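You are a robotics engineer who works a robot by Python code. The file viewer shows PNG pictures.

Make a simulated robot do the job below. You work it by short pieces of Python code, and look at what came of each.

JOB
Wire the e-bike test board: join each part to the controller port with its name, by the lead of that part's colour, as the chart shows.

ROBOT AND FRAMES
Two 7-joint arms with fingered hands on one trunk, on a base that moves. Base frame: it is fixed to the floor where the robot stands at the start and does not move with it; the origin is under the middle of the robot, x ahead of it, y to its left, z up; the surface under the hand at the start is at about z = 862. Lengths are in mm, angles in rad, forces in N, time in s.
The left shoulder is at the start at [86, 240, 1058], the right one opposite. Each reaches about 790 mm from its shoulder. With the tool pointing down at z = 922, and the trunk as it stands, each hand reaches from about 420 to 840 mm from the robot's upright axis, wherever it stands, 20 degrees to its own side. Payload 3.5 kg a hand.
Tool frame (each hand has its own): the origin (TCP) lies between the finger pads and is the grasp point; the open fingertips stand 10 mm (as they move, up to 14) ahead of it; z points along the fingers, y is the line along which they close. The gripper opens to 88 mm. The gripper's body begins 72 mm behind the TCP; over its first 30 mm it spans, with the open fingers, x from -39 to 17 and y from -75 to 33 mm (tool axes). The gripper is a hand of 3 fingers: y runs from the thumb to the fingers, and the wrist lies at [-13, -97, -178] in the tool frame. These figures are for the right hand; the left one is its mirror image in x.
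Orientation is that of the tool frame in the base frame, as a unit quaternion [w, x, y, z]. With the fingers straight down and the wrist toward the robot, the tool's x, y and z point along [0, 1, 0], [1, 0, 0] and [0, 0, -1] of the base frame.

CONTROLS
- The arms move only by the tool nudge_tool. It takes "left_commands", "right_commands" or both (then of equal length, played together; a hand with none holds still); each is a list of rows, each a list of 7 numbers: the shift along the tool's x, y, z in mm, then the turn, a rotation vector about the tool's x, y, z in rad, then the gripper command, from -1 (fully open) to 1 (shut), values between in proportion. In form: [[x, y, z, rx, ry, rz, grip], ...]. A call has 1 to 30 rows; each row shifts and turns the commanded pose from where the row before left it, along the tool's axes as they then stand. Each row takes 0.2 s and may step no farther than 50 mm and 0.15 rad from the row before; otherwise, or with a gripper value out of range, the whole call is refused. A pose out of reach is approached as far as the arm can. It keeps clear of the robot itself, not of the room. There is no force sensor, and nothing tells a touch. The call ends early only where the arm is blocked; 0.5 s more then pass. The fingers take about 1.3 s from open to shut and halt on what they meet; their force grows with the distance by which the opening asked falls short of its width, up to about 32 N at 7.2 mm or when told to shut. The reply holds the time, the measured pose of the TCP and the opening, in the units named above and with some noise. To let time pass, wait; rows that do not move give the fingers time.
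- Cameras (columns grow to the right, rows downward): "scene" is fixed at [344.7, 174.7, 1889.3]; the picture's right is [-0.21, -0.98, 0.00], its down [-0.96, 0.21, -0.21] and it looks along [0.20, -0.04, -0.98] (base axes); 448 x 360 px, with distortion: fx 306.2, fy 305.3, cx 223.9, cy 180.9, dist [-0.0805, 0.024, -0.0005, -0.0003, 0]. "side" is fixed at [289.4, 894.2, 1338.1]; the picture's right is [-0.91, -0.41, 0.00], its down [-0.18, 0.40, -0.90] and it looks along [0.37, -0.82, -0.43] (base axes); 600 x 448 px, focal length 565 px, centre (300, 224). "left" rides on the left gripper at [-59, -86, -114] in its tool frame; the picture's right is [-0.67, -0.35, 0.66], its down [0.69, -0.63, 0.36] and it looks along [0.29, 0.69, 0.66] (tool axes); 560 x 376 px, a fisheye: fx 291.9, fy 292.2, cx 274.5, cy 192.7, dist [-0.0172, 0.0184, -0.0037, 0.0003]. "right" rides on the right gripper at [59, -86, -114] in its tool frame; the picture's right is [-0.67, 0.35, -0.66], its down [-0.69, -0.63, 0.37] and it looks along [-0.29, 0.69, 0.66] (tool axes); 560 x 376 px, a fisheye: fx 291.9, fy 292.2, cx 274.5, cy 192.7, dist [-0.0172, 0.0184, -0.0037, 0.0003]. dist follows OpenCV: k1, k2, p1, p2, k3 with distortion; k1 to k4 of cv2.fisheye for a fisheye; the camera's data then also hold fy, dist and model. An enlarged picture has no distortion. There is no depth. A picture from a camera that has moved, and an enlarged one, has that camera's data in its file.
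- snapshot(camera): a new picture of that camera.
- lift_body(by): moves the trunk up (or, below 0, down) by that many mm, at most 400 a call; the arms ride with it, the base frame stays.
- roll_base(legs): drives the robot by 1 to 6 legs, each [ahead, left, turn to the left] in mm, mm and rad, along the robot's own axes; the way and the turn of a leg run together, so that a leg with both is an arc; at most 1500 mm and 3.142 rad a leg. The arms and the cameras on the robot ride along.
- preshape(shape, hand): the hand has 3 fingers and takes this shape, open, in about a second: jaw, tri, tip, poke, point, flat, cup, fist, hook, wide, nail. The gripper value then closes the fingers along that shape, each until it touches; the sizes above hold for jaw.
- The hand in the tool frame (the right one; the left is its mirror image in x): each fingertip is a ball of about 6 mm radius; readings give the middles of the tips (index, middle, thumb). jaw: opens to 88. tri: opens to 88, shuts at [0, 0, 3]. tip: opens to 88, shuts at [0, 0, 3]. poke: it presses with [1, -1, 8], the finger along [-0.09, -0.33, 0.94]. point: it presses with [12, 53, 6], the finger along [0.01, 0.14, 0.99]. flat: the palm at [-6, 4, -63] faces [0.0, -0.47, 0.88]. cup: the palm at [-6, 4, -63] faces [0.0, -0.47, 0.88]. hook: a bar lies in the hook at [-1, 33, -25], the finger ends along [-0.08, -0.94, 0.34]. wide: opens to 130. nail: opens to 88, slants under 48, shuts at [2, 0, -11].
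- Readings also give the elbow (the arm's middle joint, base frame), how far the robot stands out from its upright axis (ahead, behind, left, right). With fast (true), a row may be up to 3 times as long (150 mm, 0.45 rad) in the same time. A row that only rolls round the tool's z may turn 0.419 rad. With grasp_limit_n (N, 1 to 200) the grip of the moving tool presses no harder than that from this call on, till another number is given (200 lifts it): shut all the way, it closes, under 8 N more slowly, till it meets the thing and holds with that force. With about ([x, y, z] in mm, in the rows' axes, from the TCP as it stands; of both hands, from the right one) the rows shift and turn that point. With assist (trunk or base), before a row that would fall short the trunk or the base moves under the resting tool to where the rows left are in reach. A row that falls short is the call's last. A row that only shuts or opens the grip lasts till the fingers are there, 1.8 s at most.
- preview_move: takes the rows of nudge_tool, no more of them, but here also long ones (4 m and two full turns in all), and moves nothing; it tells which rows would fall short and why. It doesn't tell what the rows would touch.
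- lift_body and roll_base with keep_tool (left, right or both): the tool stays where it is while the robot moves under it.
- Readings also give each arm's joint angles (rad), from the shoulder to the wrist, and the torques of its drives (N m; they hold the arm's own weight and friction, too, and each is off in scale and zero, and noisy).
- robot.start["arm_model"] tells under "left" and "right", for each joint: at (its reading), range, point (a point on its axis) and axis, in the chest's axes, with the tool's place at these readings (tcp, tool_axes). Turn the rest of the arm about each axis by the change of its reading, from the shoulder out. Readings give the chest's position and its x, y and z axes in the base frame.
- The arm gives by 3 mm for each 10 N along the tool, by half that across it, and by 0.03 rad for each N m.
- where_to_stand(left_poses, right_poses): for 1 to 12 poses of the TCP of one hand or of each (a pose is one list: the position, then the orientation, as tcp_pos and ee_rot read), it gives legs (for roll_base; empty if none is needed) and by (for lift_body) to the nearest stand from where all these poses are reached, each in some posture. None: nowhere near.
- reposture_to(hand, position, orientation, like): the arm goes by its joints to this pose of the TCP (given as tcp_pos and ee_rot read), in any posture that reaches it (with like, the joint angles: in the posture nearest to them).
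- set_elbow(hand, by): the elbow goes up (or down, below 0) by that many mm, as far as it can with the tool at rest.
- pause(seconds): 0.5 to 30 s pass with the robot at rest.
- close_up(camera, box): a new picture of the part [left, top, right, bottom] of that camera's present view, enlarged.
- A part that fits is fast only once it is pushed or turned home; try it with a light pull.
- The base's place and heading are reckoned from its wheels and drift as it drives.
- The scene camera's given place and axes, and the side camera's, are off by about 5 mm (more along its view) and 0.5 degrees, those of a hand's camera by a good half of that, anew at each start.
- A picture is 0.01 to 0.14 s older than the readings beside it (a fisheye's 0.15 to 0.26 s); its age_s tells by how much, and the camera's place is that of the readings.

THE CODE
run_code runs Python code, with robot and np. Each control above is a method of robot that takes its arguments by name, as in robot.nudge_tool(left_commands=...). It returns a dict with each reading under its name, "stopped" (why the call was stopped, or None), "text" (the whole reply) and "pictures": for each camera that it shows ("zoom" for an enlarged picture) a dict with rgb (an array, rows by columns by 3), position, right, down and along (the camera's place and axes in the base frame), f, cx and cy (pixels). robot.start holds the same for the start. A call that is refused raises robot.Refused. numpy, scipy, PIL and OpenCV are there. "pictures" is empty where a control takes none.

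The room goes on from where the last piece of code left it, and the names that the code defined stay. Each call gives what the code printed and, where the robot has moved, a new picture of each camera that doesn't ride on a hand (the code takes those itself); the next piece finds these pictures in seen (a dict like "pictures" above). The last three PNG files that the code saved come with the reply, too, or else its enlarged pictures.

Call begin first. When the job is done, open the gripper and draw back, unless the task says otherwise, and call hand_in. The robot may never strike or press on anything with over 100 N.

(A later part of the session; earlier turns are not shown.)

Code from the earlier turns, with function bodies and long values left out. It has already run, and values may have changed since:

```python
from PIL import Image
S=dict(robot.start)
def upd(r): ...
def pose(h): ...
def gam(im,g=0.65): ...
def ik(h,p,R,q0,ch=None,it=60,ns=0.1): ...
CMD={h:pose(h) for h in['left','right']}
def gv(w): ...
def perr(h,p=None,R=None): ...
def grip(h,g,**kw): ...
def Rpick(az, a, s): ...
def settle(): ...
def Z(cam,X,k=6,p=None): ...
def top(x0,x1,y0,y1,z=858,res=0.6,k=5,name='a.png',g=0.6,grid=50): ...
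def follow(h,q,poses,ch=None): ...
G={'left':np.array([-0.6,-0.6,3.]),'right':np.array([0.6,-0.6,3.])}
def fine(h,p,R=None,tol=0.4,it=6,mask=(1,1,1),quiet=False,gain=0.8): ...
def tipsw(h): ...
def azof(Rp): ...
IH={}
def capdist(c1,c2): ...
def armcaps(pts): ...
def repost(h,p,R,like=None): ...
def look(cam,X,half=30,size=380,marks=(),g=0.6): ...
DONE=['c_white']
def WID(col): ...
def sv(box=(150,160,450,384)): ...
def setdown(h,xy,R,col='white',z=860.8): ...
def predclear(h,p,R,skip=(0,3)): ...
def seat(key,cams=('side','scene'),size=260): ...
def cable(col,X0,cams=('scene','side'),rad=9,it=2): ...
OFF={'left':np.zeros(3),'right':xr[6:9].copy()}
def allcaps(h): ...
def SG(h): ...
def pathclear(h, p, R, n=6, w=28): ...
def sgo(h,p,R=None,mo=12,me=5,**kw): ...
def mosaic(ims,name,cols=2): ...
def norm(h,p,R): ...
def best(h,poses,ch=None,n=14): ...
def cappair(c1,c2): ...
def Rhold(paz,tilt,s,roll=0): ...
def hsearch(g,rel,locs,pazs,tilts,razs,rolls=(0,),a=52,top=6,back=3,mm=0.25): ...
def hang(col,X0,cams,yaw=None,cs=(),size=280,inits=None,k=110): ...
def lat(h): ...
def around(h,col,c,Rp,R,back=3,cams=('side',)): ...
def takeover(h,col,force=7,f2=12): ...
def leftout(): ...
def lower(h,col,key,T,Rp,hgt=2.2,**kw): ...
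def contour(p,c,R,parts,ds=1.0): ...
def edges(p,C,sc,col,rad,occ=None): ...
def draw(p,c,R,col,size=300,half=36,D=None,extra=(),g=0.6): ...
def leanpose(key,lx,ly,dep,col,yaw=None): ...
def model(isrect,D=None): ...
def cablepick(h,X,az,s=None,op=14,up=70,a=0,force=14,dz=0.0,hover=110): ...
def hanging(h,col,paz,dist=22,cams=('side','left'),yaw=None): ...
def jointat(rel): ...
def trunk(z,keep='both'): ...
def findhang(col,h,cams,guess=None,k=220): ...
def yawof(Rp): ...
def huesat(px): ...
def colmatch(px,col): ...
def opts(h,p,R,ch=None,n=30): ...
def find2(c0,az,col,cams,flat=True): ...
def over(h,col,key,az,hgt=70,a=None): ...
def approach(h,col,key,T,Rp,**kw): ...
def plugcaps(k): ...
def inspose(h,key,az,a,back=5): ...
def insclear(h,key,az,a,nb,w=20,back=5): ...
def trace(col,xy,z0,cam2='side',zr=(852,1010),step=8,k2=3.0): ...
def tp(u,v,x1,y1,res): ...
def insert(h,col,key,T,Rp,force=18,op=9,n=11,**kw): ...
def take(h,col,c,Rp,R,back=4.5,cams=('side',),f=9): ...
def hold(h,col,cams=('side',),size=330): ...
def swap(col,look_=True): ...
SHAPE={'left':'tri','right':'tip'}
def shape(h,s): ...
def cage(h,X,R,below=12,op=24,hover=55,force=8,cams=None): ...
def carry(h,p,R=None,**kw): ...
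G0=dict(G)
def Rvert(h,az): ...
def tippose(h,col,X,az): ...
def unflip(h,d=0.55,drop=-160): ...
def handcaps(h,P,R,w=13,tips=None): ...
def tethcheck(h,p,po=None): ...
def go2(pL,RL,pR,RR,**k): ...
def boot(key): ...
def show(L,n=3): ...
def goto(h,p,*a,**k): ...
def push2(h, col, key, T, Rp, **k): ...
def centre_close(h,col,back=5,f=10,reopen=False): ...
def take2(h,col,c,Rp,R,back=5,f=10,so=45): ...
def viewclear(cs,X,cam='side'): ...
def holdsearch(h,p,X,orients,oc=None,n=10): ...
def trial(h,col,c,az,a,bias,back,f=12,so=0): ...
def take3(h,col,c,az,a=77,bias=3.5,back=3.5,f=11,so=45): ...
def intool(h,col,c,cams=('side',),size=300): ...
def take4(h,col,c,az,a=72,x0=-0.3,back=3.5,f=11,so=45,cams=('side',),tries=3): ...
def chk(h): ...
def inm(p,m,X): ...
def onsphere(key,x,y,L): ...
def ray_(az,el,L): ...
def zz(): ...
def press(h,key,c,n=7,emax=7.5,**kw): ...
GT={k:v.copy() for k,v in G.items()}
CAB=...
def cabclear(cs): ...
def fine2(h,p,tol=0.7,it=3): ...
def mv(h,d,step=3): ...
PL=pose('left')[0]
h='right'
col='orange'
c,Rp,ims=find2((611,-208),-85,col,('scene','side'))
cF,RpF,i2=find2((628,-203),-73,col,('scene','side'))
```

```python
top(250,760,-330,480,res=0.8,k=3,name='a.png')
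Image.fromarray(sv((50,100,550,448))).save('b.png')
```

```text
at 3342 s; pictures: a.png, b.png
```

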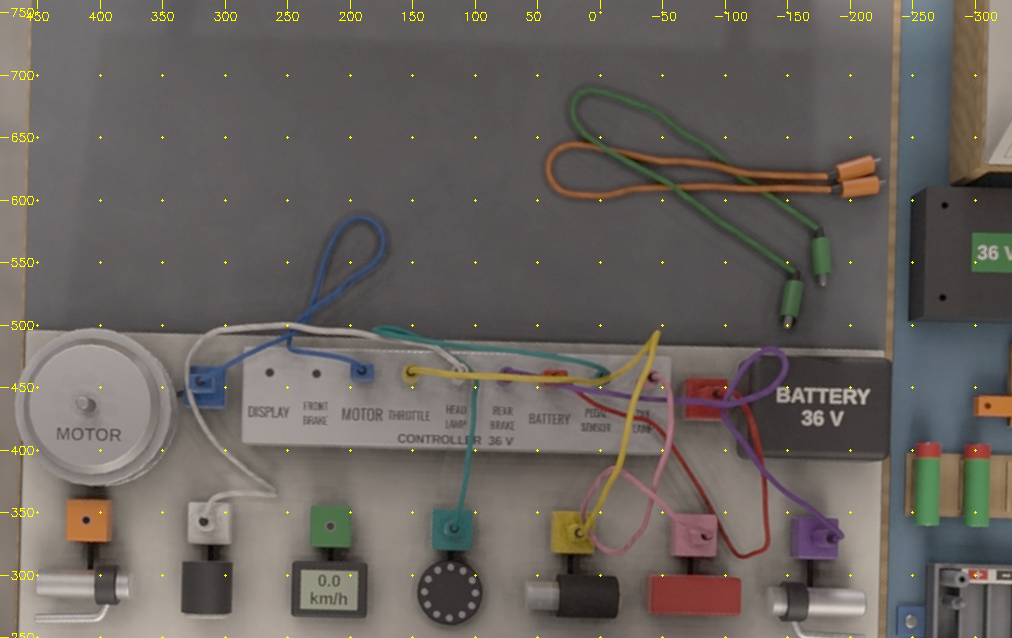

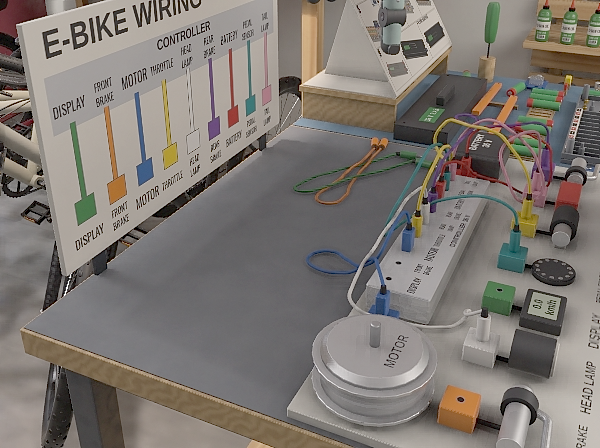

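```python
print(c,azof(Rp),cF,azof(RpF),pose('right'),S['right_joint angles'],G,OFF)
```

```text
[ 610.1  -207.81  857.16] -82.15519880792479 [ 625.   -204.16  857.15] -73.84226937934062 (array([ 339.5, -228.4, 1149.7]), array([[-0.32, -0.94,  0.1 ],
       [-0.91,  0.34,  0.24],
       [-0.26, -0.01, -0.97]])) [2.234, 1.415, -2.135, 1.936, -0.976, 1.738, 0.281] {'left': array([0.4, 0.8, 3. ]), 'right': array([ 0.6, -0.6,  3. ])} {'left': array([0., 0., 0.]), 'right': array([1.28, 1.17, 0.47])}
at 3342 s; pictures: none, as the robot has not moved
```

```python
h='right'; col='orange'; print(WID(col), S['chest position'])
R=Rpick(-82,0,-1); Ph=np.array([605,-207,1060.])
for o in follow(h,S[h+'_joint angles'],[(np.array([480,-220,1100.]),R),(Ph,R),(Ph-[0,0,130],R),(Ph-[0,0,205],R)]): print(round(o[0],2),round(o[1],1),o[2].round(2),o[3][3].round(0))
print(pathclear(h,Ph,R))
m,Q=best(h,[(Ph,R),(Ph-[0,0,205],R)]); print(m,Q.round(2))
```

```text
13.0 [-8.6, 0.5, 1225.3]
0.0 132.4 [ 0.83  0.9  -0.32  2.09 -2.86  2.13  3.  ] [ 242. -439. 1119.]
0.0 70.0 [ 1.    0.71 -0.47  1.52 -2.86  1.76  3.  ] [ 291. -379. 1123.]
0.0 67.7 [ 0.78  0.57 -0.46  1.42 -2.86  1.46  3.  ] [ 258. -361. 1053.]
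0.0 69.4 [ 0.7   0.47 -0.44  1.27 -2.86  1.24  3.  ] [ 242. -339. 1024.]
(360.3, 33.8)
[0.47 0.42] [[ 1.66  1.06 -1.63  1.54 -2.09  0.98 -2.53]
 [ 1.22  0.81 -1.54  1.28 -2.44  0.74 -2.32]]
at 3342 s; pictures: none, as the robot has not moved
```

```python
P1=np.array([430,-200,1160.]); q,e,m,pts=ik(h,P1,R,Q[0]); print(q.round(2),e,m)
repost(h,P1,R,q)
print(pathclear(h,Ph,R)); print(sgo(h,Ph,R)); print(S[h+'_joint angles'],S['chest position'])
grip(h,gv(19)); print(sgo(h,Ph-[0,0,130],R), predclear(h,Ph-[0,0,205],R))
settle()
c,Rp,i1=find2(c,-82,'orange',('right','scene')); cF,RpF,i2=find2(cF,-74,'orange',('right','scene'))
mosaic(i1+i2+[look('right',c,50,300),look('side',c,50,300)],'a.png',3)
```

```text
[ 1.97  1.47 -1.62  2.27 -2.13  1.3  -2.33] 3.362473416205122e-05 0.24709582476475234
right repost [ 430.5 -199.2 1160.5] [1.953, 1.48, -1.593, 2.279, -2.138, 1.316, -2.337] [188.3, -472.2, 1368.4]
(362.2, 33.8)
(362.2, 33.8)
[1.66, 1.073, -1.627, 1.564, -2.101, 0.986, -2.519] [-7.7, 1.6, 1225.2]
(363.6, 20.4) ([(16.6, 'm', 'next'), (17.5, 'm', 'next'), (17.6, 'm', 'next')], 0.45, 0.0)
found orange [ 610.1 -207.7  857.2] az -82.4 pitch 0.0 roll 0.0 ['79/94', '58/95']
found orange [ 625.1 -204.3  857.2] az -74.0 pitch 0.1 roll 0.0 ['67/91', '55/94']
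at 3350 s; pictures: scene, side, a.png
```

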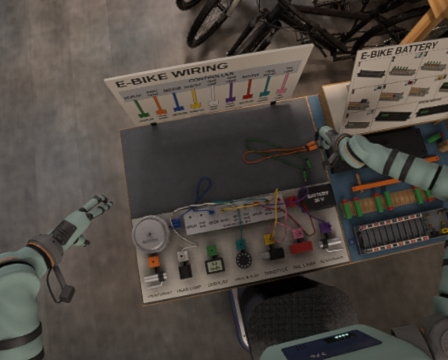

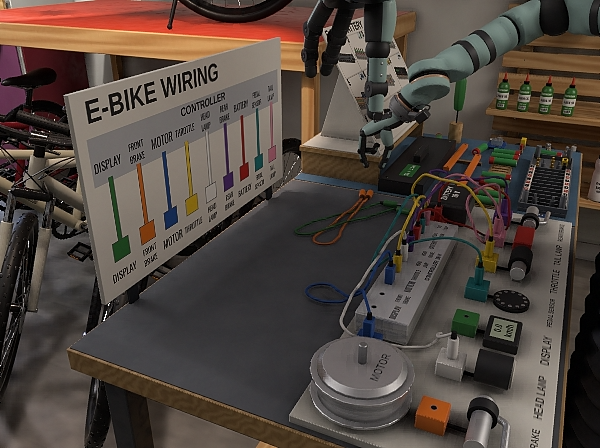

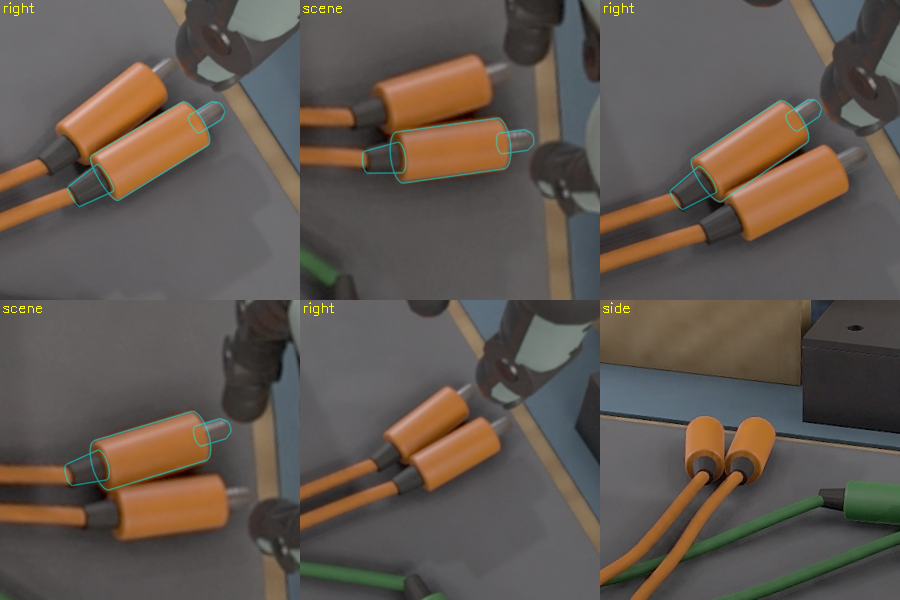

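```python
gro=(c+cF)/2; t=tipsw(h); print(t, S[h+'_grip_width'])
off=pose(h)[0]-t[0]
tg=np.r_[gro[:2],880]+off-OFF[h]*[1,1,0]; goto(h,tg,R,step=10,quiet=True); fine(h,tg,tol=0.7,it=3); print(tipsw(h)+OFF[h]); i0=look('right',c,30,300); i0b=look('side',c,30,300)
for z in (869,866,863,860.5,858.5):
    goto(h,CMD[h][0]+[0,0,z-tipsw(h)[0][2]],contact=True,quiet=True,step=3); settle(); print(z,tipsw(h)[[0,2]].round(1),perr(h)[0].round(1),S[h+'_grip_width'])
    if perr(h)[0][2]>4: break
mosaic([i0,i0b,look('right',c,30,300),look('side',c,30,300),look('scene',c,30,300)],'a.png',3)
```

```text
[[ 619.4  -204.86  924.68]
 [ 602.22 -213.91  968.75]
 [ 588.55 -209.53  925.41]] 17.4
fine [1.4, 0.6] [-0.58  0.11  0.08] cmd off [ 0.78 -0.25  0.73]
[[ 616.98 -205.9   880.55]
 [ 599.8  -214.95  924.62]
 [ 586.13 -210.57  881.28]]
869 [[ 616.6 -206.8  868.3]
 [ 585.8 -211.4  869. ]] [-0.5  0.7 -1.4] 17.4
866 [[ 617.1 -205.7  866.3]
 [ 586.3 -210.3  867. ]] [ 0.   1.8 -1.1] 17.4
863 [[ 618.2 -206.   862.6]
 [ 585.7 -211.2  864.2]] [-0.6  0.9 -0.6] 19.3
860.5 [[ 616.6 -206.6  864.3]
 [ 586.  -211.6  864.4]] [-0.3  0.6  1.8] 20.0
858.5 [[ 614.5 -206.9  856.3]
 [ 585.8 -211.   858.1]] [-0.7 -0.  -0.2] 18.3
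at 3358 s; pictures: scene, side, a.png
```

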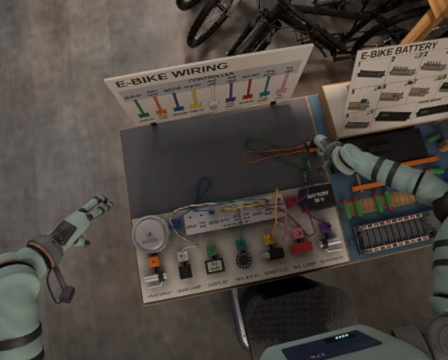

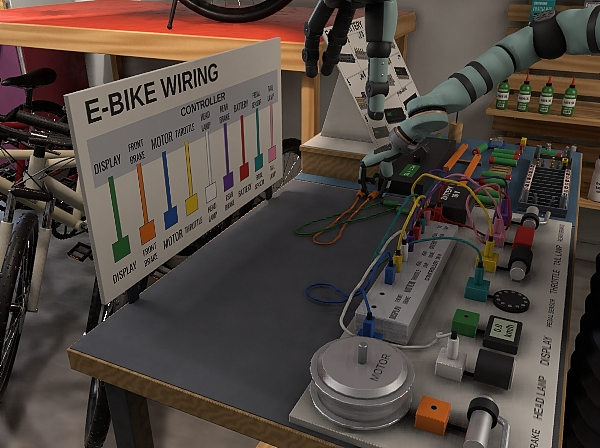

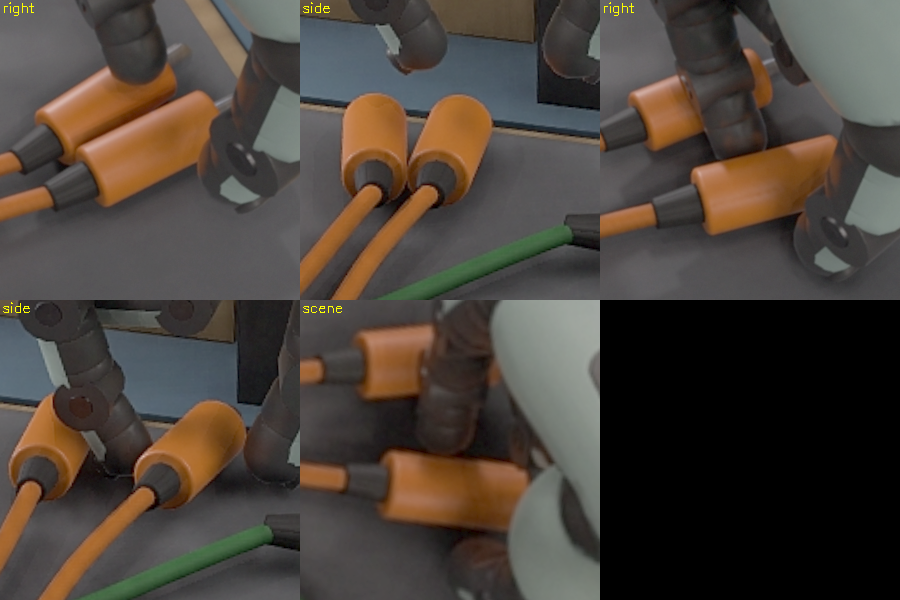

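```python
c,Rp,i1=find2((602,-207),-93,'orange',('right','side')); print(tipsw(h)[[0,2]]+OFF[h]); mosaic(i1,'a.png',2)
```

```text
found orange [ 601.9 -207.8  857.2] az -96.1 pitch -0.0 roll -0.0 ['57/91', '47/54']
[[ 615.79 -205.76  856.74]
 [ 587.08 -209.83  858.61]]
at 3358 s; pictures: a.png
```

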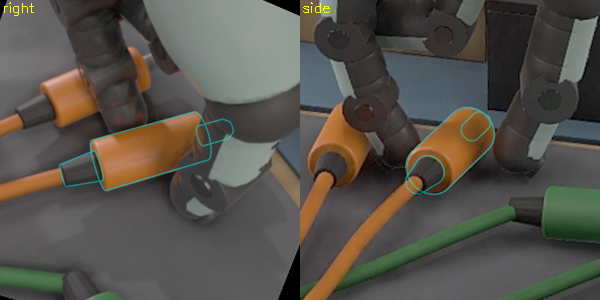

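```python
R=Rpick(-92,0,-1); goto(h,CMD[h][0]+[0,2,1.0],R,contact=True,quiet=True,astep=0.06); settle(); print(tipsw(h)[[0,2]]+OFF[h])
grip(h,1,grasp_limit_n=7); upd(robot.pause(seconds=1.0)); P,RR=pose(h); IH[h]=(RR.T@(c-P),RR.T@Rp); w0=S[h+'_grip_width']
goto(h,CMD[h][0]+[0,0,3],quiet=True,contact=True); settle(); goto(h,CMD[h][0]+[0,0,15],step=6,quiet=True); settle(); print('w',w0,S[h+'_grip_width'])
X=pose(h)[0]; mosaic([look('right',X,30,300),look('side',X,30,300),look('side',X,120,300)],'a.png',3)
```

```text
[[ 618.26 -205.75  857.04]
 [ 586.36 -205.37  856.28]]
w 7.3 7.4
at 3364 s; pictures: scene, side, a.png
```

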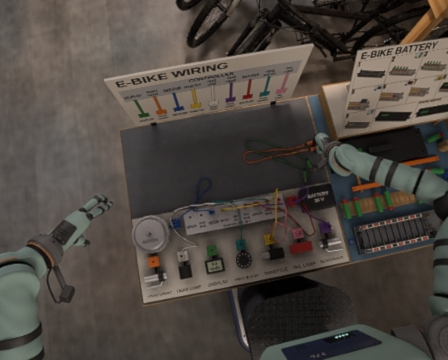

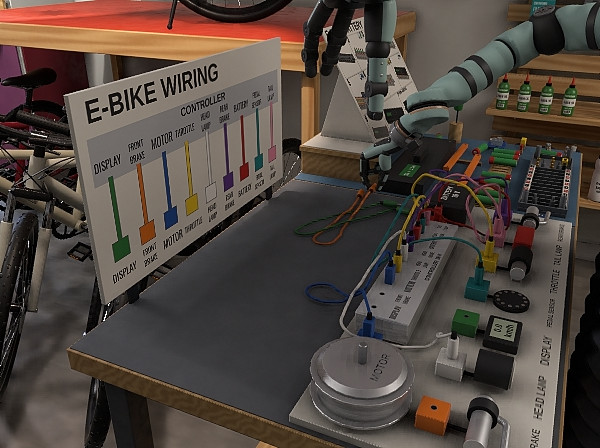

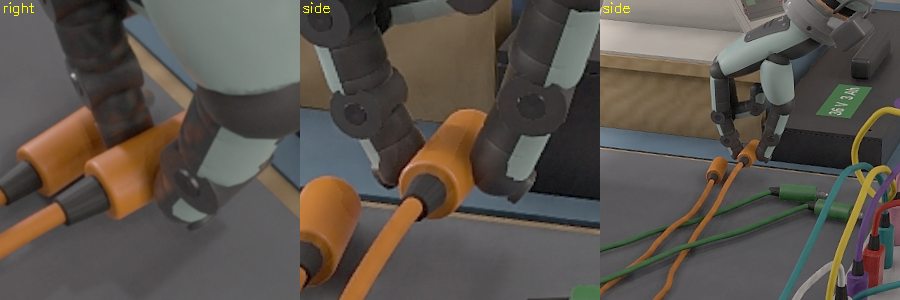

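```python
carry(h,(590,-200,1000),R,step=12); settle(); print(S[h+'_grip_width'])
top(450,760,-300,150,res=0.6,k=4,name='a.png')
Image.fromarray(sv((270,100,470,260))).save('b.png')
```

```text
7.4
at 3368 s; pictures: scene, side, a.png, b.png
```

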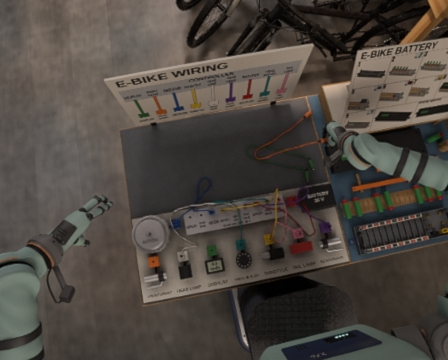

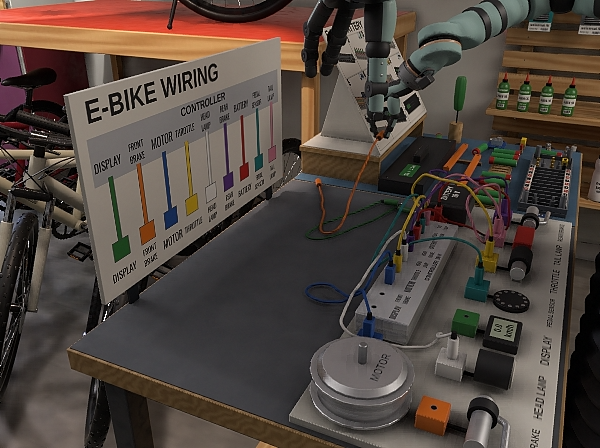

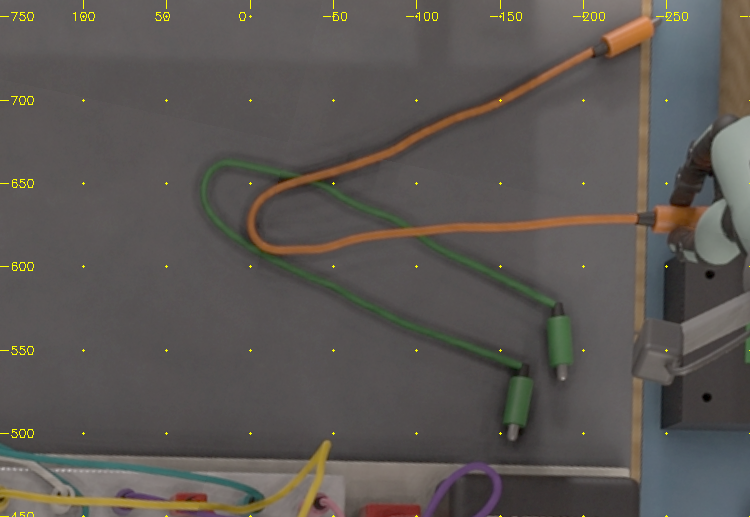

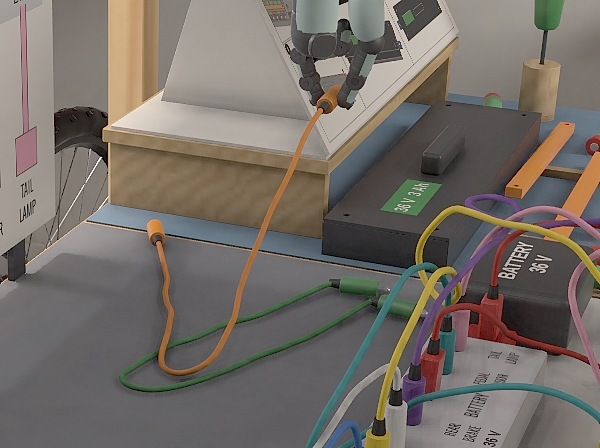

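```python
xy=[tp(u,v,760,150,0.6) for u,v in [(636,218),(560,222),(480,228),(400,233),(340,246),(290,251),(262,245)]]
L,im=trace('orange',xy,858,zr=(852,1010),k2=4); Image.fromarray(im).save('a.png')
s=np.r_[0,np.cumsum(np.linalg.norm(np.diff(L,axis=0),axis=1))]
for i in range(0,len(L),2): print(i,L[i].round(0),round(s[i]))
for X in [(600,-80,905),(600,-30,905)]:
  for paz in (-90,):
    for sg in (1,-1):
      for tilt in (0,20,-20):
        for roll in (0,-20,20):
            m,Q=best('left',[(np.array(X,float),Rhold(paz,tilt,sg,roll))]); 
            if m[0]>0: print(X,paz,sg,tilt,roll,m.round(2),Q.round(2))
print(S['left_joint angles'])
```

```text
0 [ 605. -196.  947.] 0
2 [ 603. -181.  949.] 16
4 [ 601. -165.  953.] 32
6 [ 600. -149.  956.] 48
8 [ 598. -134.  958.] 64
10 [ 596. -119.  960.] 79
12 [ 594. -103.  964.] 96
14 [592. -87. 968.] 112
16 [590. -72. 972.] 128
18 [588. -57. 976.] 144
20 [584. -42. 980.] 160
22 [580. -27. 984.] 176
24 [578. -12. 986.] 191
26 [576.   2. 988.] 205
28 [579.  16. 988.] 219
(600, -80, 905) -90 -1 0 0 [0.44] [[ 1.39  0.04 -1.3   0.76  1.07 -1.25  1.55]]
(600, -80, 905) -90 -1 0 -20 [0.51] [[ 1.28  0.11 -1.4   1.04  0.59 -1.32  1.96]]
(600, -80, 905) -90 -1 20 0 [0.66] [[ 1.34  0.25 -1.39  1.01  1.04 -0.9   1.68]]
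(600, -80, 905) -90 -1 20 -20 [0.65] [[ 1.21  0.25 -1.38  1.19  0.42 -1.1   2.2 ]]
(600, -80, 905) -90 -1 20 20 [0.23] [[ 1.44 -0.03 -1.21  0.27  1.81 -1.06  0.83]]
(600, -80, 905) -90 -1 -20 -20 [0.32] [[ 1.37 -0.08 -1.5   0.76  0.72 -1.44  1.76]]
(600, -30, 905) -90 -1 0 0 [0.65] [[ 1.49  0.25 -1.62  1.01  1.24 -1.14  1.7 ]]
(600, -30, 905) -90 -1 0 -20 [0.68] [[ 1.24  0.28 -1.4   1.24  0.58 -1.35  1.98]]
(600, -30, 905) -90 -1 20 0 [0.82] [[ 1.37  0.42 -1.51  1.17  1.06 -0.83  1.75]]
(600, -30, 905) -90 -1 20 -20 [0.78] [[ 1.08  0.38 -1.24  1.34  0.36 -1.1   2.07]]
(600, -30, 905) -90 -1 20 20 [0.64] [[ 1.35  0.24 -1.24  0.7   1.72 -1.08  1.01]]
(600, -30, 905) -90 -1 -20 0 [0.39] [[ 1.48 -0.01 -1.53  0.66  1.23 -1.44  1.51]]
(600, -30, 905) -90 -1 -20 -20 [0.53] [[ 1.37  0.13 -1.56  1.04  0.77 -1.52  1.87]]
[0.689, 1.862, -0.391, 1.592, 2.709, -1.293, -0.288]
at 3368 s; pictures: a.png
```

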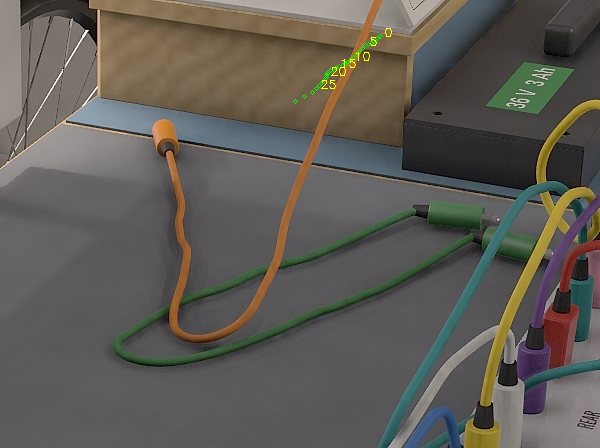

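```python
xy=[tp(u,v,760,150,0.6) for u,v in [(500,227),(450,230),(400,233),(340,246),(290,251),(262,245)]]
L,im=trace('orange',xy,858,zr=(852,935),k2=4,step=6); Image.fromarray(im).save('a.png')
Xb=pose('right')[0]+[0,20,0]
s=np.r_[0,np.cumsum(np.linalg.norm(np.diff(L,axis=0),axis=1))]+np.linalg.norm(L[0]-Xb)
for i in range(0,len(L),2): print(i,L[i].round(0),round(s[i]))
```

```text
0 [ 603. -126.  934.] 86
2 [ 603. -115.  933.] 97
4 [ 603. -105.  931.] 108
6 [603. -94. 928.] 119
8 [604. -85. 921.] 130
10 [605. -75. 915.] 142
12 [604. -66. 909.] 153
14 [603. -56. 903.] 165
16 [604. -47. 892.] 179
18 [605. -37. 884.] 192
20 [605. -27. 876.] 204
22 [608. -17. 869.] 217
24 [611.  -6. 864.] 230
at 3368 s; pictures: a.png
```

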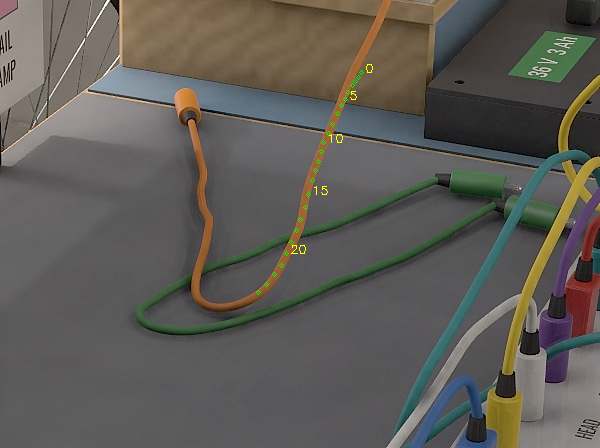

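```python
XC=np.array([604,-66,909.]); RL=Rhold(-90,25,-1,-10); tg=XC+RL[:,2]*14-RL@G['left']
way=[(np.array([520,200,1120.]),RL),(np.array([570,30,1050.]),RL),(tg-RL[:,2]*55,RL),(tg,RL)]
for o in follow('left',S['left_joint angles'],way): print(round(o[0],2),round(o[1],1),o[2].round(2),o[3][3].round(0))
print(tg,SHAPE)
```

```text
0.31 0.0 [ 0.99  1.3  -0.74  2.07  1.34 -1.14  1.6 ] [ 207.  493. 1217.]
0.47 0.0 [ 1.13  0.7  -0.94  1.76  0.98 -1.34  1.84] [ 310.  359. 1144.]
0.77 0.0 [ 1.08  0.37 -1.03  1.37  0.68 -1.12  1.79] [ 313.  271. 1092.]
0.64 0.0 [ 1.07  0.24 -1.07  1.14  0.55 -0.95  1.76] [ 307.  234. 1077.]
[605.12 -71.   899.23] {'left': 'tri', 'right': 'tip'}
at 3368 s; pictures: none, as the robot has not moved
```

```python
grip('left',gv(46))
for p,R_ in way[:3]: print(sgo('left',p,R_),S['left_joint angles'])
settle(); print(S['right_grip_width'])
X,d,ims=cable('orange',XC,('left','side')); mosaic(ims+[look('side',XC,110,300)],'a.png',3)
```

```text
(308.7, 178.0) [1.002, 1.314, -0.747, 2.084, 1.337, -1.145, 1.618]
(131.4, 158.5) [1.148, 0.702, -0.955, 1.775, 0.986, -1.351, 1.864]
(57.0, 70.3) [1.117, 0.391, -1.075, 1.391, 0.691, -1.129, 1.843]
5.5
cable [606.  -67.2 907.9] [-0.06 -0.75  0.66] cond [1.39 0.28]
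at 3377 s; pictures: scene, side, a.png
```

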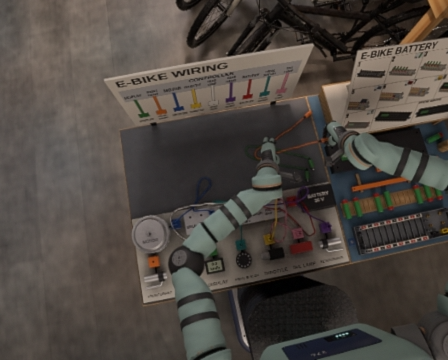

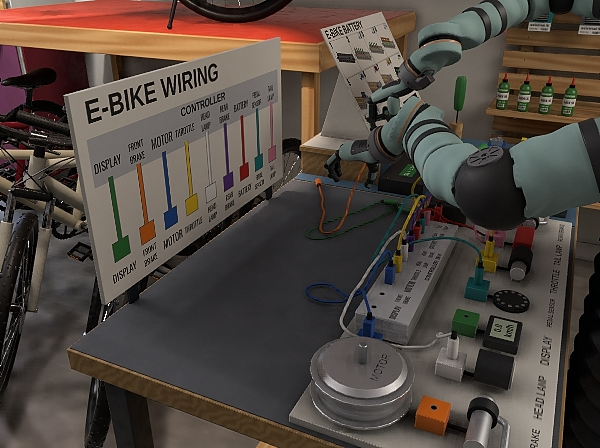

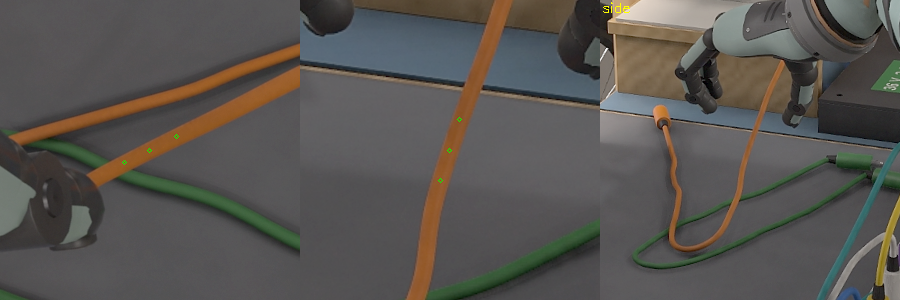

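```python
tg=X+RL[:,2]*16-RL@G['left']; goto('left',tg,RL,step=12,quiet=True); settle()
i1=[look('left',X,40,300),look('side',X,40,300)]; print(S['right_grip_width'])
X2,d,ims=cable('orange',X,('left','side')); P,RR=pose('left'); ct=RR.T@(X2-P); dt=RR.T@d; q=ct-dt*ct[0]/dt[0]; print('cable in tool at x=0',q.round(1))
if q[2]<-7 and abs(q[1])<15:
    grip('left',1,grasp_limit_n=8); upd(robot.pause(seconds=0.8)); print('w',S['left_grip_width'],S['right_grip_width'])
mosaic(i1+[look('left',X,40,300),look('side',X,40,300)],'a.png',4)
```

```text
5.5
cable [604.4 -65.4 910.6] [ 0.   -0.86  0.51] cond [1.36 0.39]
cable in tool at x=0 [  0.   -3.1 -15.4]
w 0.3 6.3
at 3382 s; pictures: scene, side, a.png
```

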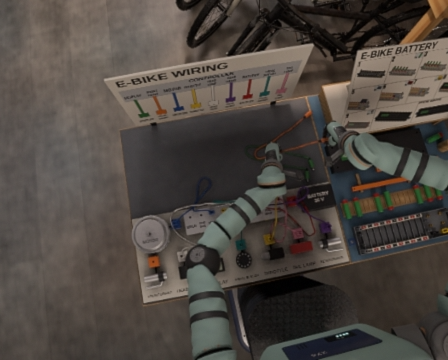

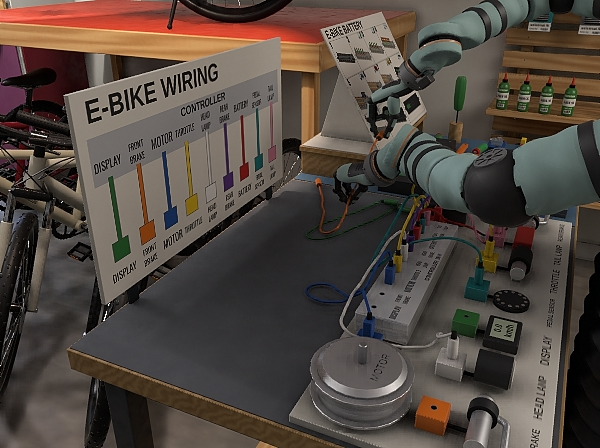

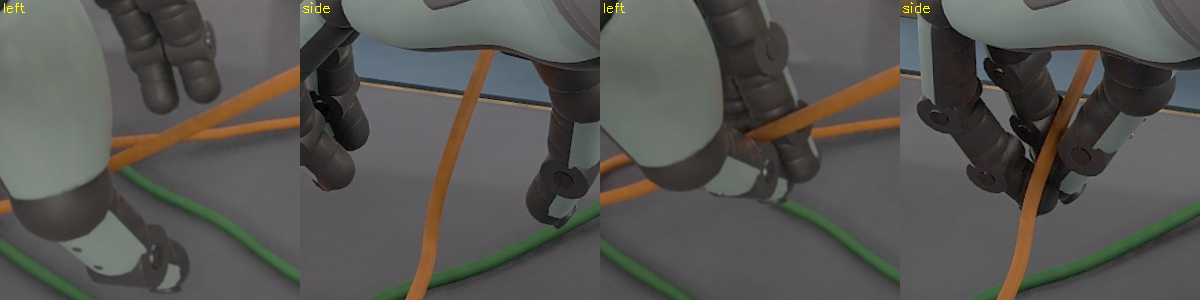

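```python
h='right'; Rr=CMD[h][1]
print(pathclear(h,(625,-205,870),Rr),predclear(h,np.array([625,-205,858.]),Rr))
sgo(h,(622,-205,900),Rr,step=15); print(S[h+'_grip_width'])
setdown(h,(622,-205),Rr,col='orange',z=861.5)
sgo(h,(590,-205,1020),Rr); settle()
Image.fromarray(sv((270,100,470,260))).save('b.png')
```

```text
(23.6, 15.4) ([(14.8, 'm', 'next'), (16.1, 'm', 'next'), (18.9, 'm', 'next')], 0.4, 0.0)
6.3
set [ 621.7 -204.2  863.2]
at 3393 s; pictures: scene, side, b.png
```

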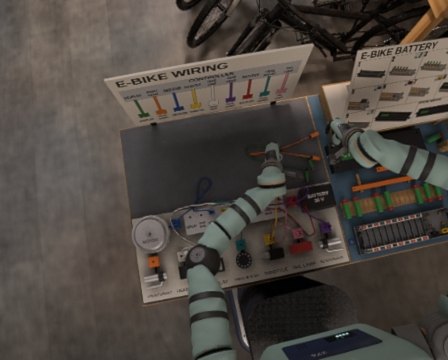

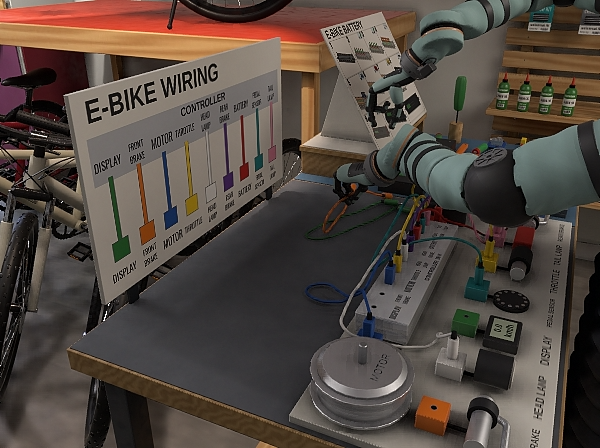

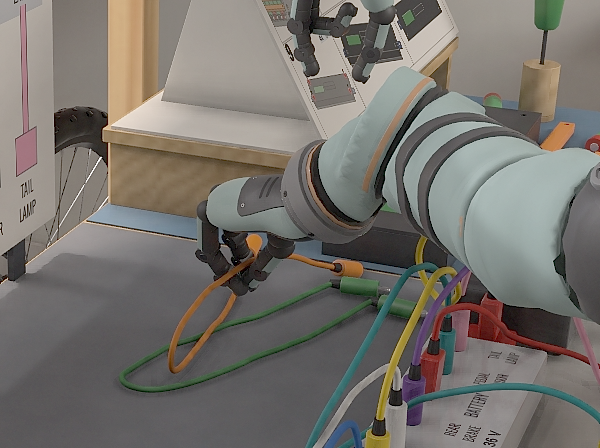

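```python
sgo('right',(480,-220,1130),Rr); shape('right','tri'); G['right']=GT['right'].copy() if isinstance(GT,dict) else None; print(G,GT)
h='left'; R1=Rhold(70,-10,1,0)
print(sgo(h,(615,-70,1000),Rhold(90,-15,1,5),step=15),S[h+'_joint angles'])
print(sgo(h,(615,-50,1090),R1,step=15),S[h+'_joint angles']); settle()
Image.fromarray(sv((220,60,470,260))).save('b.png')
```

```text
{'left': array([0.4, 0.8, 3. ]), 'right': array([-0.4,  0.8,  3. ])} {'left': array([0.4, 0.8, 3. ]), 'right': array([-0.4,  0.8,  3. ])}
(91.7, 54.4) [1.403, 0.257, -1.04, 1.004, 1.265, -1.323, 1.484]
(95.9, 132.5) [1.482, 0.379, -0.935, 1.11, 1.447, -1.388, 1.087]
at 3401 s; pictures: scene, side, b.png
```

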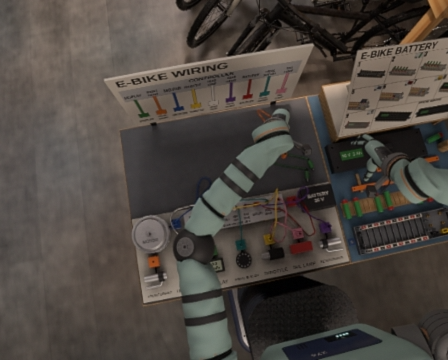

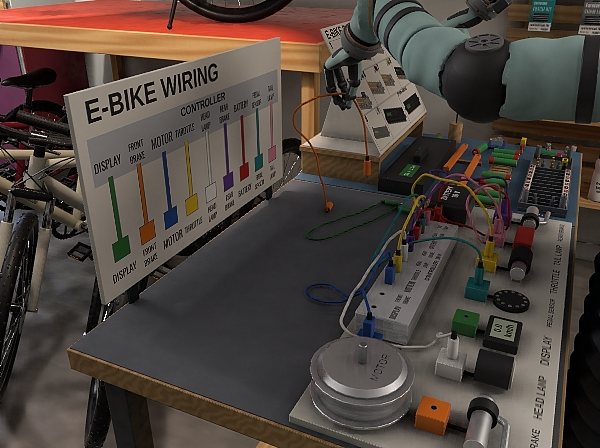

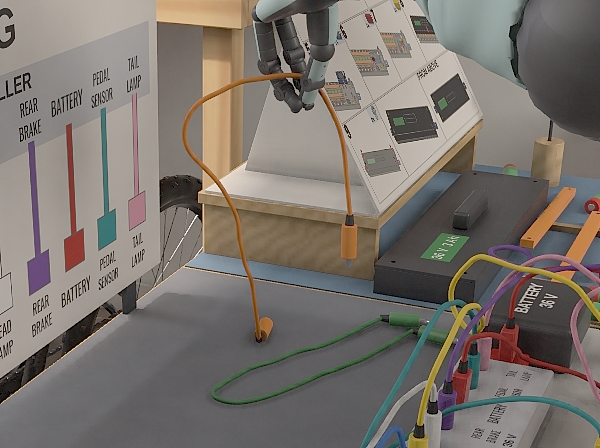

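```python
R2=Rhold(20,0,1,-10)
for o in follow('left',S['left_joint angles'],[(np.array([600,100,1070.]),Rhold(45,0,1,-5)),(np.array([590,230,1040.]),R2)]): print(round(o[0],2),round(o[1],1),o[2].round(2),o[3][3].round(0))
print(sgo(h,(600,100,1070),Rhold(45,0,1,-5),step=15),S[h+'_joint angles'])
print(sgo(h,(595,230,1050),R2,step=12),S[h+'_joint angles']); settle()
top(450,780,-250,350,res=0.7,k=3,name='a.png')
Image.fromarray(sv((120,60,470,340))).save('b.png')
```

```text
0.89 0.0 [ 1.2   0.75 -0.79  1.42  1.64 -1.29  0.36] [ 314.  366. 1174.]
0.68 0.0 [ 1.02  0.83 -0.51  1.13  2.18 -1.56 -0.49] [ 281.  405. 1145.]
(143.9, 135.1) [1.21, 0.754, -0.784, 1.438, 1.637, -1.307, 0.393]
(293.8, 160.8) [1.044, 0.857, -0.536, 1.148, 2.204, -1.548, -0.471]
at 3412 s; pictures: scene, side, a.png, b.png
```

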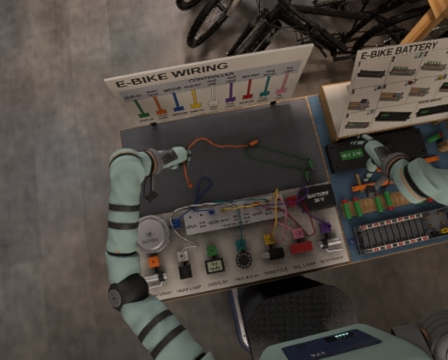

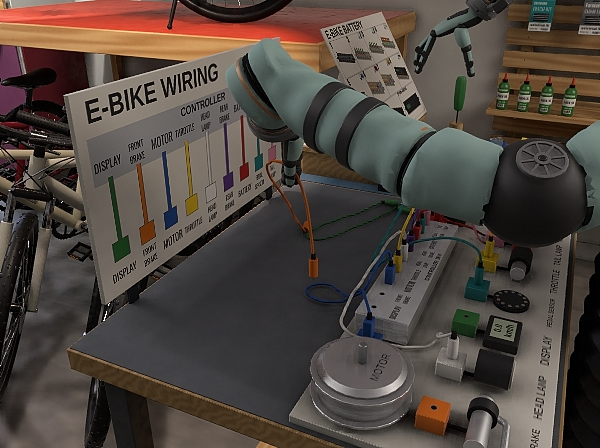

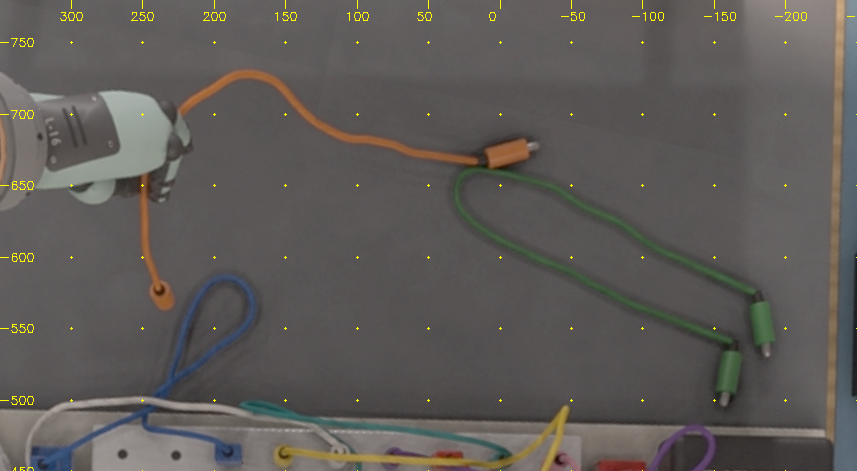

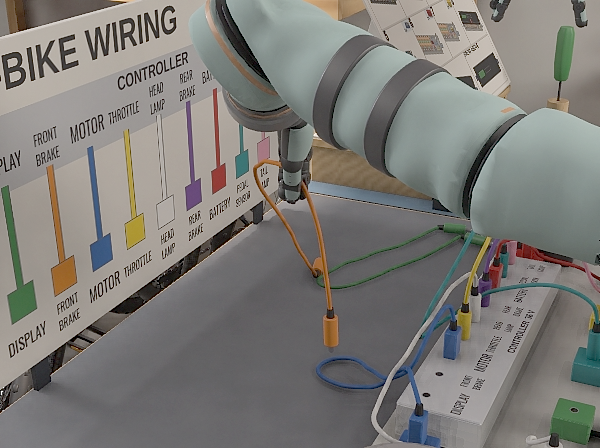

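```python
xy=[tp(u,v,780,350,0.7) for u,v in [(476,160),(440,156),(410,151),(380,142),(345,138),(315,122),(290,97),(270,79),(245,73),(215,86),(185,108)]]
L,im=trace('orange',xy,858,zr=(852,1075),k2=4,step=6); Image.fromarray(im).save('a.png')
s=np.r_[0,np.cumsum(np.linalg.norm(np.diff(L,axis=0),axis=1))]
for i in range(0,len(L),2): print(i,L[i].round(0),round(s[i]))
for X in [(660,120,950),(630,120,950),(600,120,950),(630,60,950)]:
      for tilt,roll in [(25,0),(25,-20),(35,-30),(35,-10)]:
            m,Q=best('right',[(np.array(X,float),Rhold(90,tilt,1,roll))]); m2,Q2=best('right',[(np.array(X,float),Rhold(90,tilt,1,-roll))]);
            print(X,tilt,roll,m.round(2),Q.round(2),m2.round(2))
```

```text
0 [663.  19. 874.] 0
2 [664.  31. 874.] 12
4 [662.  45. 885.] 30
6 [660.  58. 897.] 48
8 [659.  71. 909.] 65
10 [658.  83. 921.] 83
12 [656.  96. 934.] 101
14 [653. 108. 947.] 119
16 [652. 119. 960.] 136
18 [653. 130. 973.] 153
20 [655. 139. 986.] 169
22 [661. 147. 991.] 181
24 [673. 154. 978.] 200
26 [681. 162. 974.] 213
28 [686. 173. 969.] 226
30 [685. 183. 971.] 238
32 [678. 193. 977.] 251
34 [670. 202. 984.] 265
36 [660. 210. 993.] 281
(660, 120, 950) 25 0 [-1.] [[ 1.43 -0.18 -0.24  0.2  -2.86  0.77  3.  ]] [-1.]
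(660, 120, 950) 25 -20 [0.22] [[ 1.64  0.03 -2.    0.75 -2.65  0.64 -1.04]] [-1.]
(660, 120, 950) 35 -30 [0.18] [[ 0.95 -0.22 -0.36  0.8   2.35  0.65 -1.75]] [-1.]
(660, 120, 950) 35 -10 [0.44] [[ 1.5   0.12 -1.68  0.71 -2.42  0.45 -1.4 ]] [-1.]
(630, 120, 950) 25 0 [0.53] [[ 1.51  0.13 -1.52  0.74 -2.17  0.73 -2.  ]] [0.53]
(630, 120, 950) 25 -20 [0.1] [[ 1.72  0.09 -2.07  0.99 -2.77  0.77 -0.86]] [-1.]
(630, 120, 950) 35 -30 [-1.] [[ 1.86 -0.12 -2.55  1.02 -2.86  0.86 -0.09]] [-1.]
(630, 120, 950) 35 -10 [0.2] [[ 1.6   0.21 -1.85  0.97 -2.66  0.53 -0.98]] [0.42]
(600, 120, 950) 25 0 [0.62] [[ 1.62  0.22 -1.74  1.   -2.21  0.68 -1.64]] [0.52]
(600, 120, 950) 25 -20 [0.25] [[ 0.85 -0.15 -0.52  1.16  2.57  1.09 -2.25]] [0.11]
(600, 120, 950) 35 -30 [-1.] [[ 1.95 -0.16 -2.57  1.19 -2.86  0.96 -0.01]] [-1.]
(600, 120, 950) 35 -10 [0.] [[ 1.5   0.29 -1.66  1.17 -2.86  0.73 -1.11]] [0.64]
(630, 60, 950) 25 0 [0.74] [[ 1.62  0.34 -1.81  1.   -2.04  0.56 -1.75]] [0.66]
(630, 60, 950) 25 -20 [-1.] [[ 0.66 -0.4   0.1   1.42 -2.86  0.95  3.  ]] [-1.]
(630, 60, 950) 35 -30 [-1.] [[ 1.93 -0.05 -2.57  1.24 -2.86  0.92  0.14]] [-1.]
(630, 60, 950) 35 -10 [0.07] [[ 1.44  0.42 -1.6   1.18 -2.79  0.62 -1.21]] [0.54]
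at 3416 s; pictures: a.png
```

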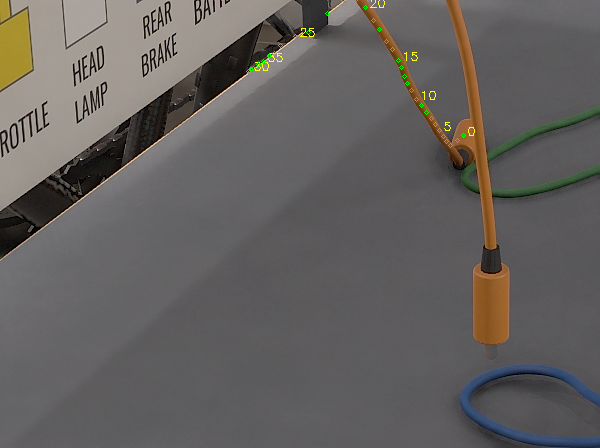

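```python
print(sgo('left',(565,250,1055),Rhold(10,0,1,-10),step=10),S['left_joint angles']); settle()
top(450,780,-250,350,res=0.7,k=3,name='a.png')
XC=np.array([640,130,968.])
for tilt,roll in [(40,0),(40,10),(35,0),(35,-10),(30,0),(45,0)]:
    RR_=Rhold(90,tilt,1,roll); tg=XC+RR_[:,2]*16
    o=follow('right',S['right_joint angles'],[(np.array([560,-40,1100.]),RR_),(tg-RR_[:,2]*55,RR_),(tg,RR_)])
    print(tilt,roll,[(round(a[0],2),round(a[1],1)) for a in o],o[-1][2].round(2),o[-1][3][3].round(0),round(capdist(handcaps('right',tg,RR_,46)+armcaps(o[-1][3]),allcaps('left')),1))
```

```text
(360.7, 155.5) [1.018, 0.906, -0.51, 1.166, 2.374, -1.723, -0.553]
40 0 [(np.float64(0.43), np.float64(0.0)), (np.float64(0.61), np.float64(0.0)), (np.float64(0.52), np.float64(0.0))] [ 1.48  0.12 -1.56  0.66 -1.86  0.41 -1.97] [ 337. -164. 1171.] 79.4
40 10 [(np.float64(0.46), np.float64(0.0)), (np.float64(0.35), np.float64(0.0)), (np.float64(0.11), np.float64(3.9))] [ 1.47 -0.07 -1.25  0.2  -1.42  0.7  -2.9 ] [ 317. -112. 1165.] 88.0
35 0 [(np.float64(0.43), np.float64(0.0)), (np.float64(0.63), np.float64(0.0)), (np.float64(0.49), np.float64(0.0))] [ 1.51  0.09 -1.59  0.63 -1.88  0.49 -2.01] [ 336. -153. 1178.] 69.4
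35 -10 [(np.float64(0.23), np.float64(0.0)), (np.float64(0.15), np.float64(0.0)), (np.float64(0.26), np.float64(0.0))] [ 1.54  0.12 -1.73  0.8  -2.53  0.51 -1.25] [ 339. -161. 1186.] 64.8
30 0 [(np.float64(0.43), np.float64(0.0)), (np.float64(0.65), np.float64(0.0)), (np.float64(0.45), np.float64(0.0))] [ 1.54  0.05 -1.61  0.57 -1.88  0.57 -2.07] [ 332. -140. 1183.] 59.5
45 0 [(np.float64(0.43), np.float64(0.0)), (np.float64(0.6), np.float64(0.0)), (np.float64(0.54), np.float64(0.0))] [ 1.44  0.14 -1.53  0.68 -1.82  0.33 -1.97] [ 337. -172. 1163.] 89.3
at 3422 s; pictures: scene, side, a.png
```

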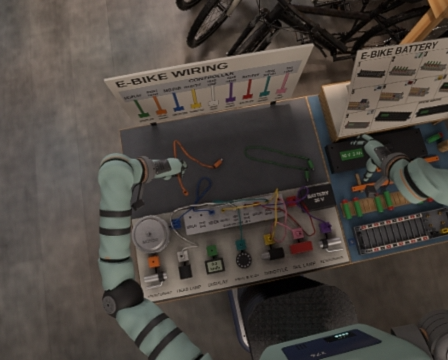

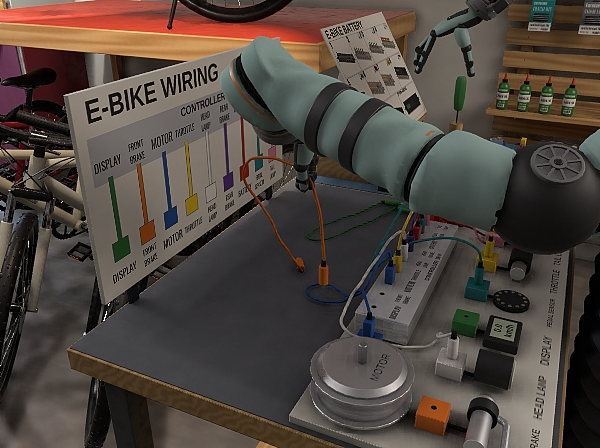

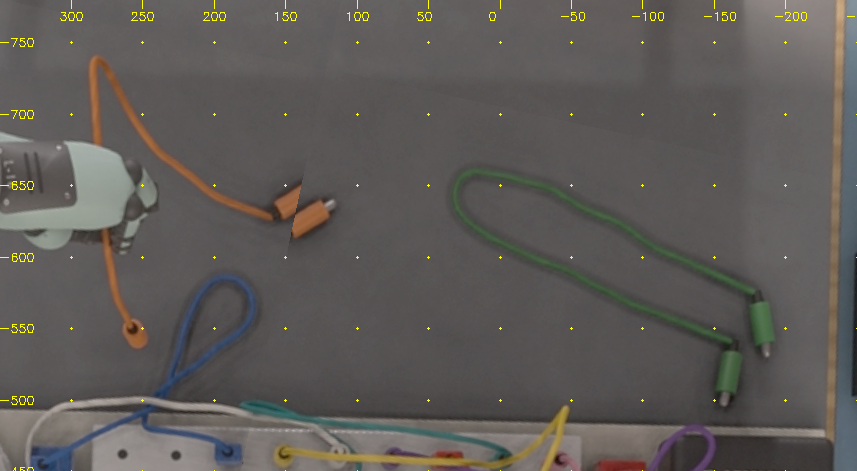

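```python
R2=Rhold(10,0,1,-10)
print(sgo('left',(580,230,1100),R2,step=12))
print(sgo('left',(580,60,1105),R2,step=12),S['left_joint angles']); upd(robot.pause(seconds=2))
i1=sv((150,60,450,300))
print(sgo('left',(575,110,1060),R2,step=8)); print(sgo('left',(572,175,1035),R2,step=8)); upd(robot.pause(seconds=2))
top(450,780,-250,350,res=0.7,k=3,name='a.png')
mosaic([i1,sv((150,60,450,300))],'b.png',2)
```

```text
(360.1, 162.1)
(222.5, 181.7) [1.278, 0.63, -0.681, 1.187, 2.142, -1.518, -0.283]
(231.0, 163.2)
(286.8, 144.2)
at 3440 s; pictures: scene, side, a.png, b.png
```

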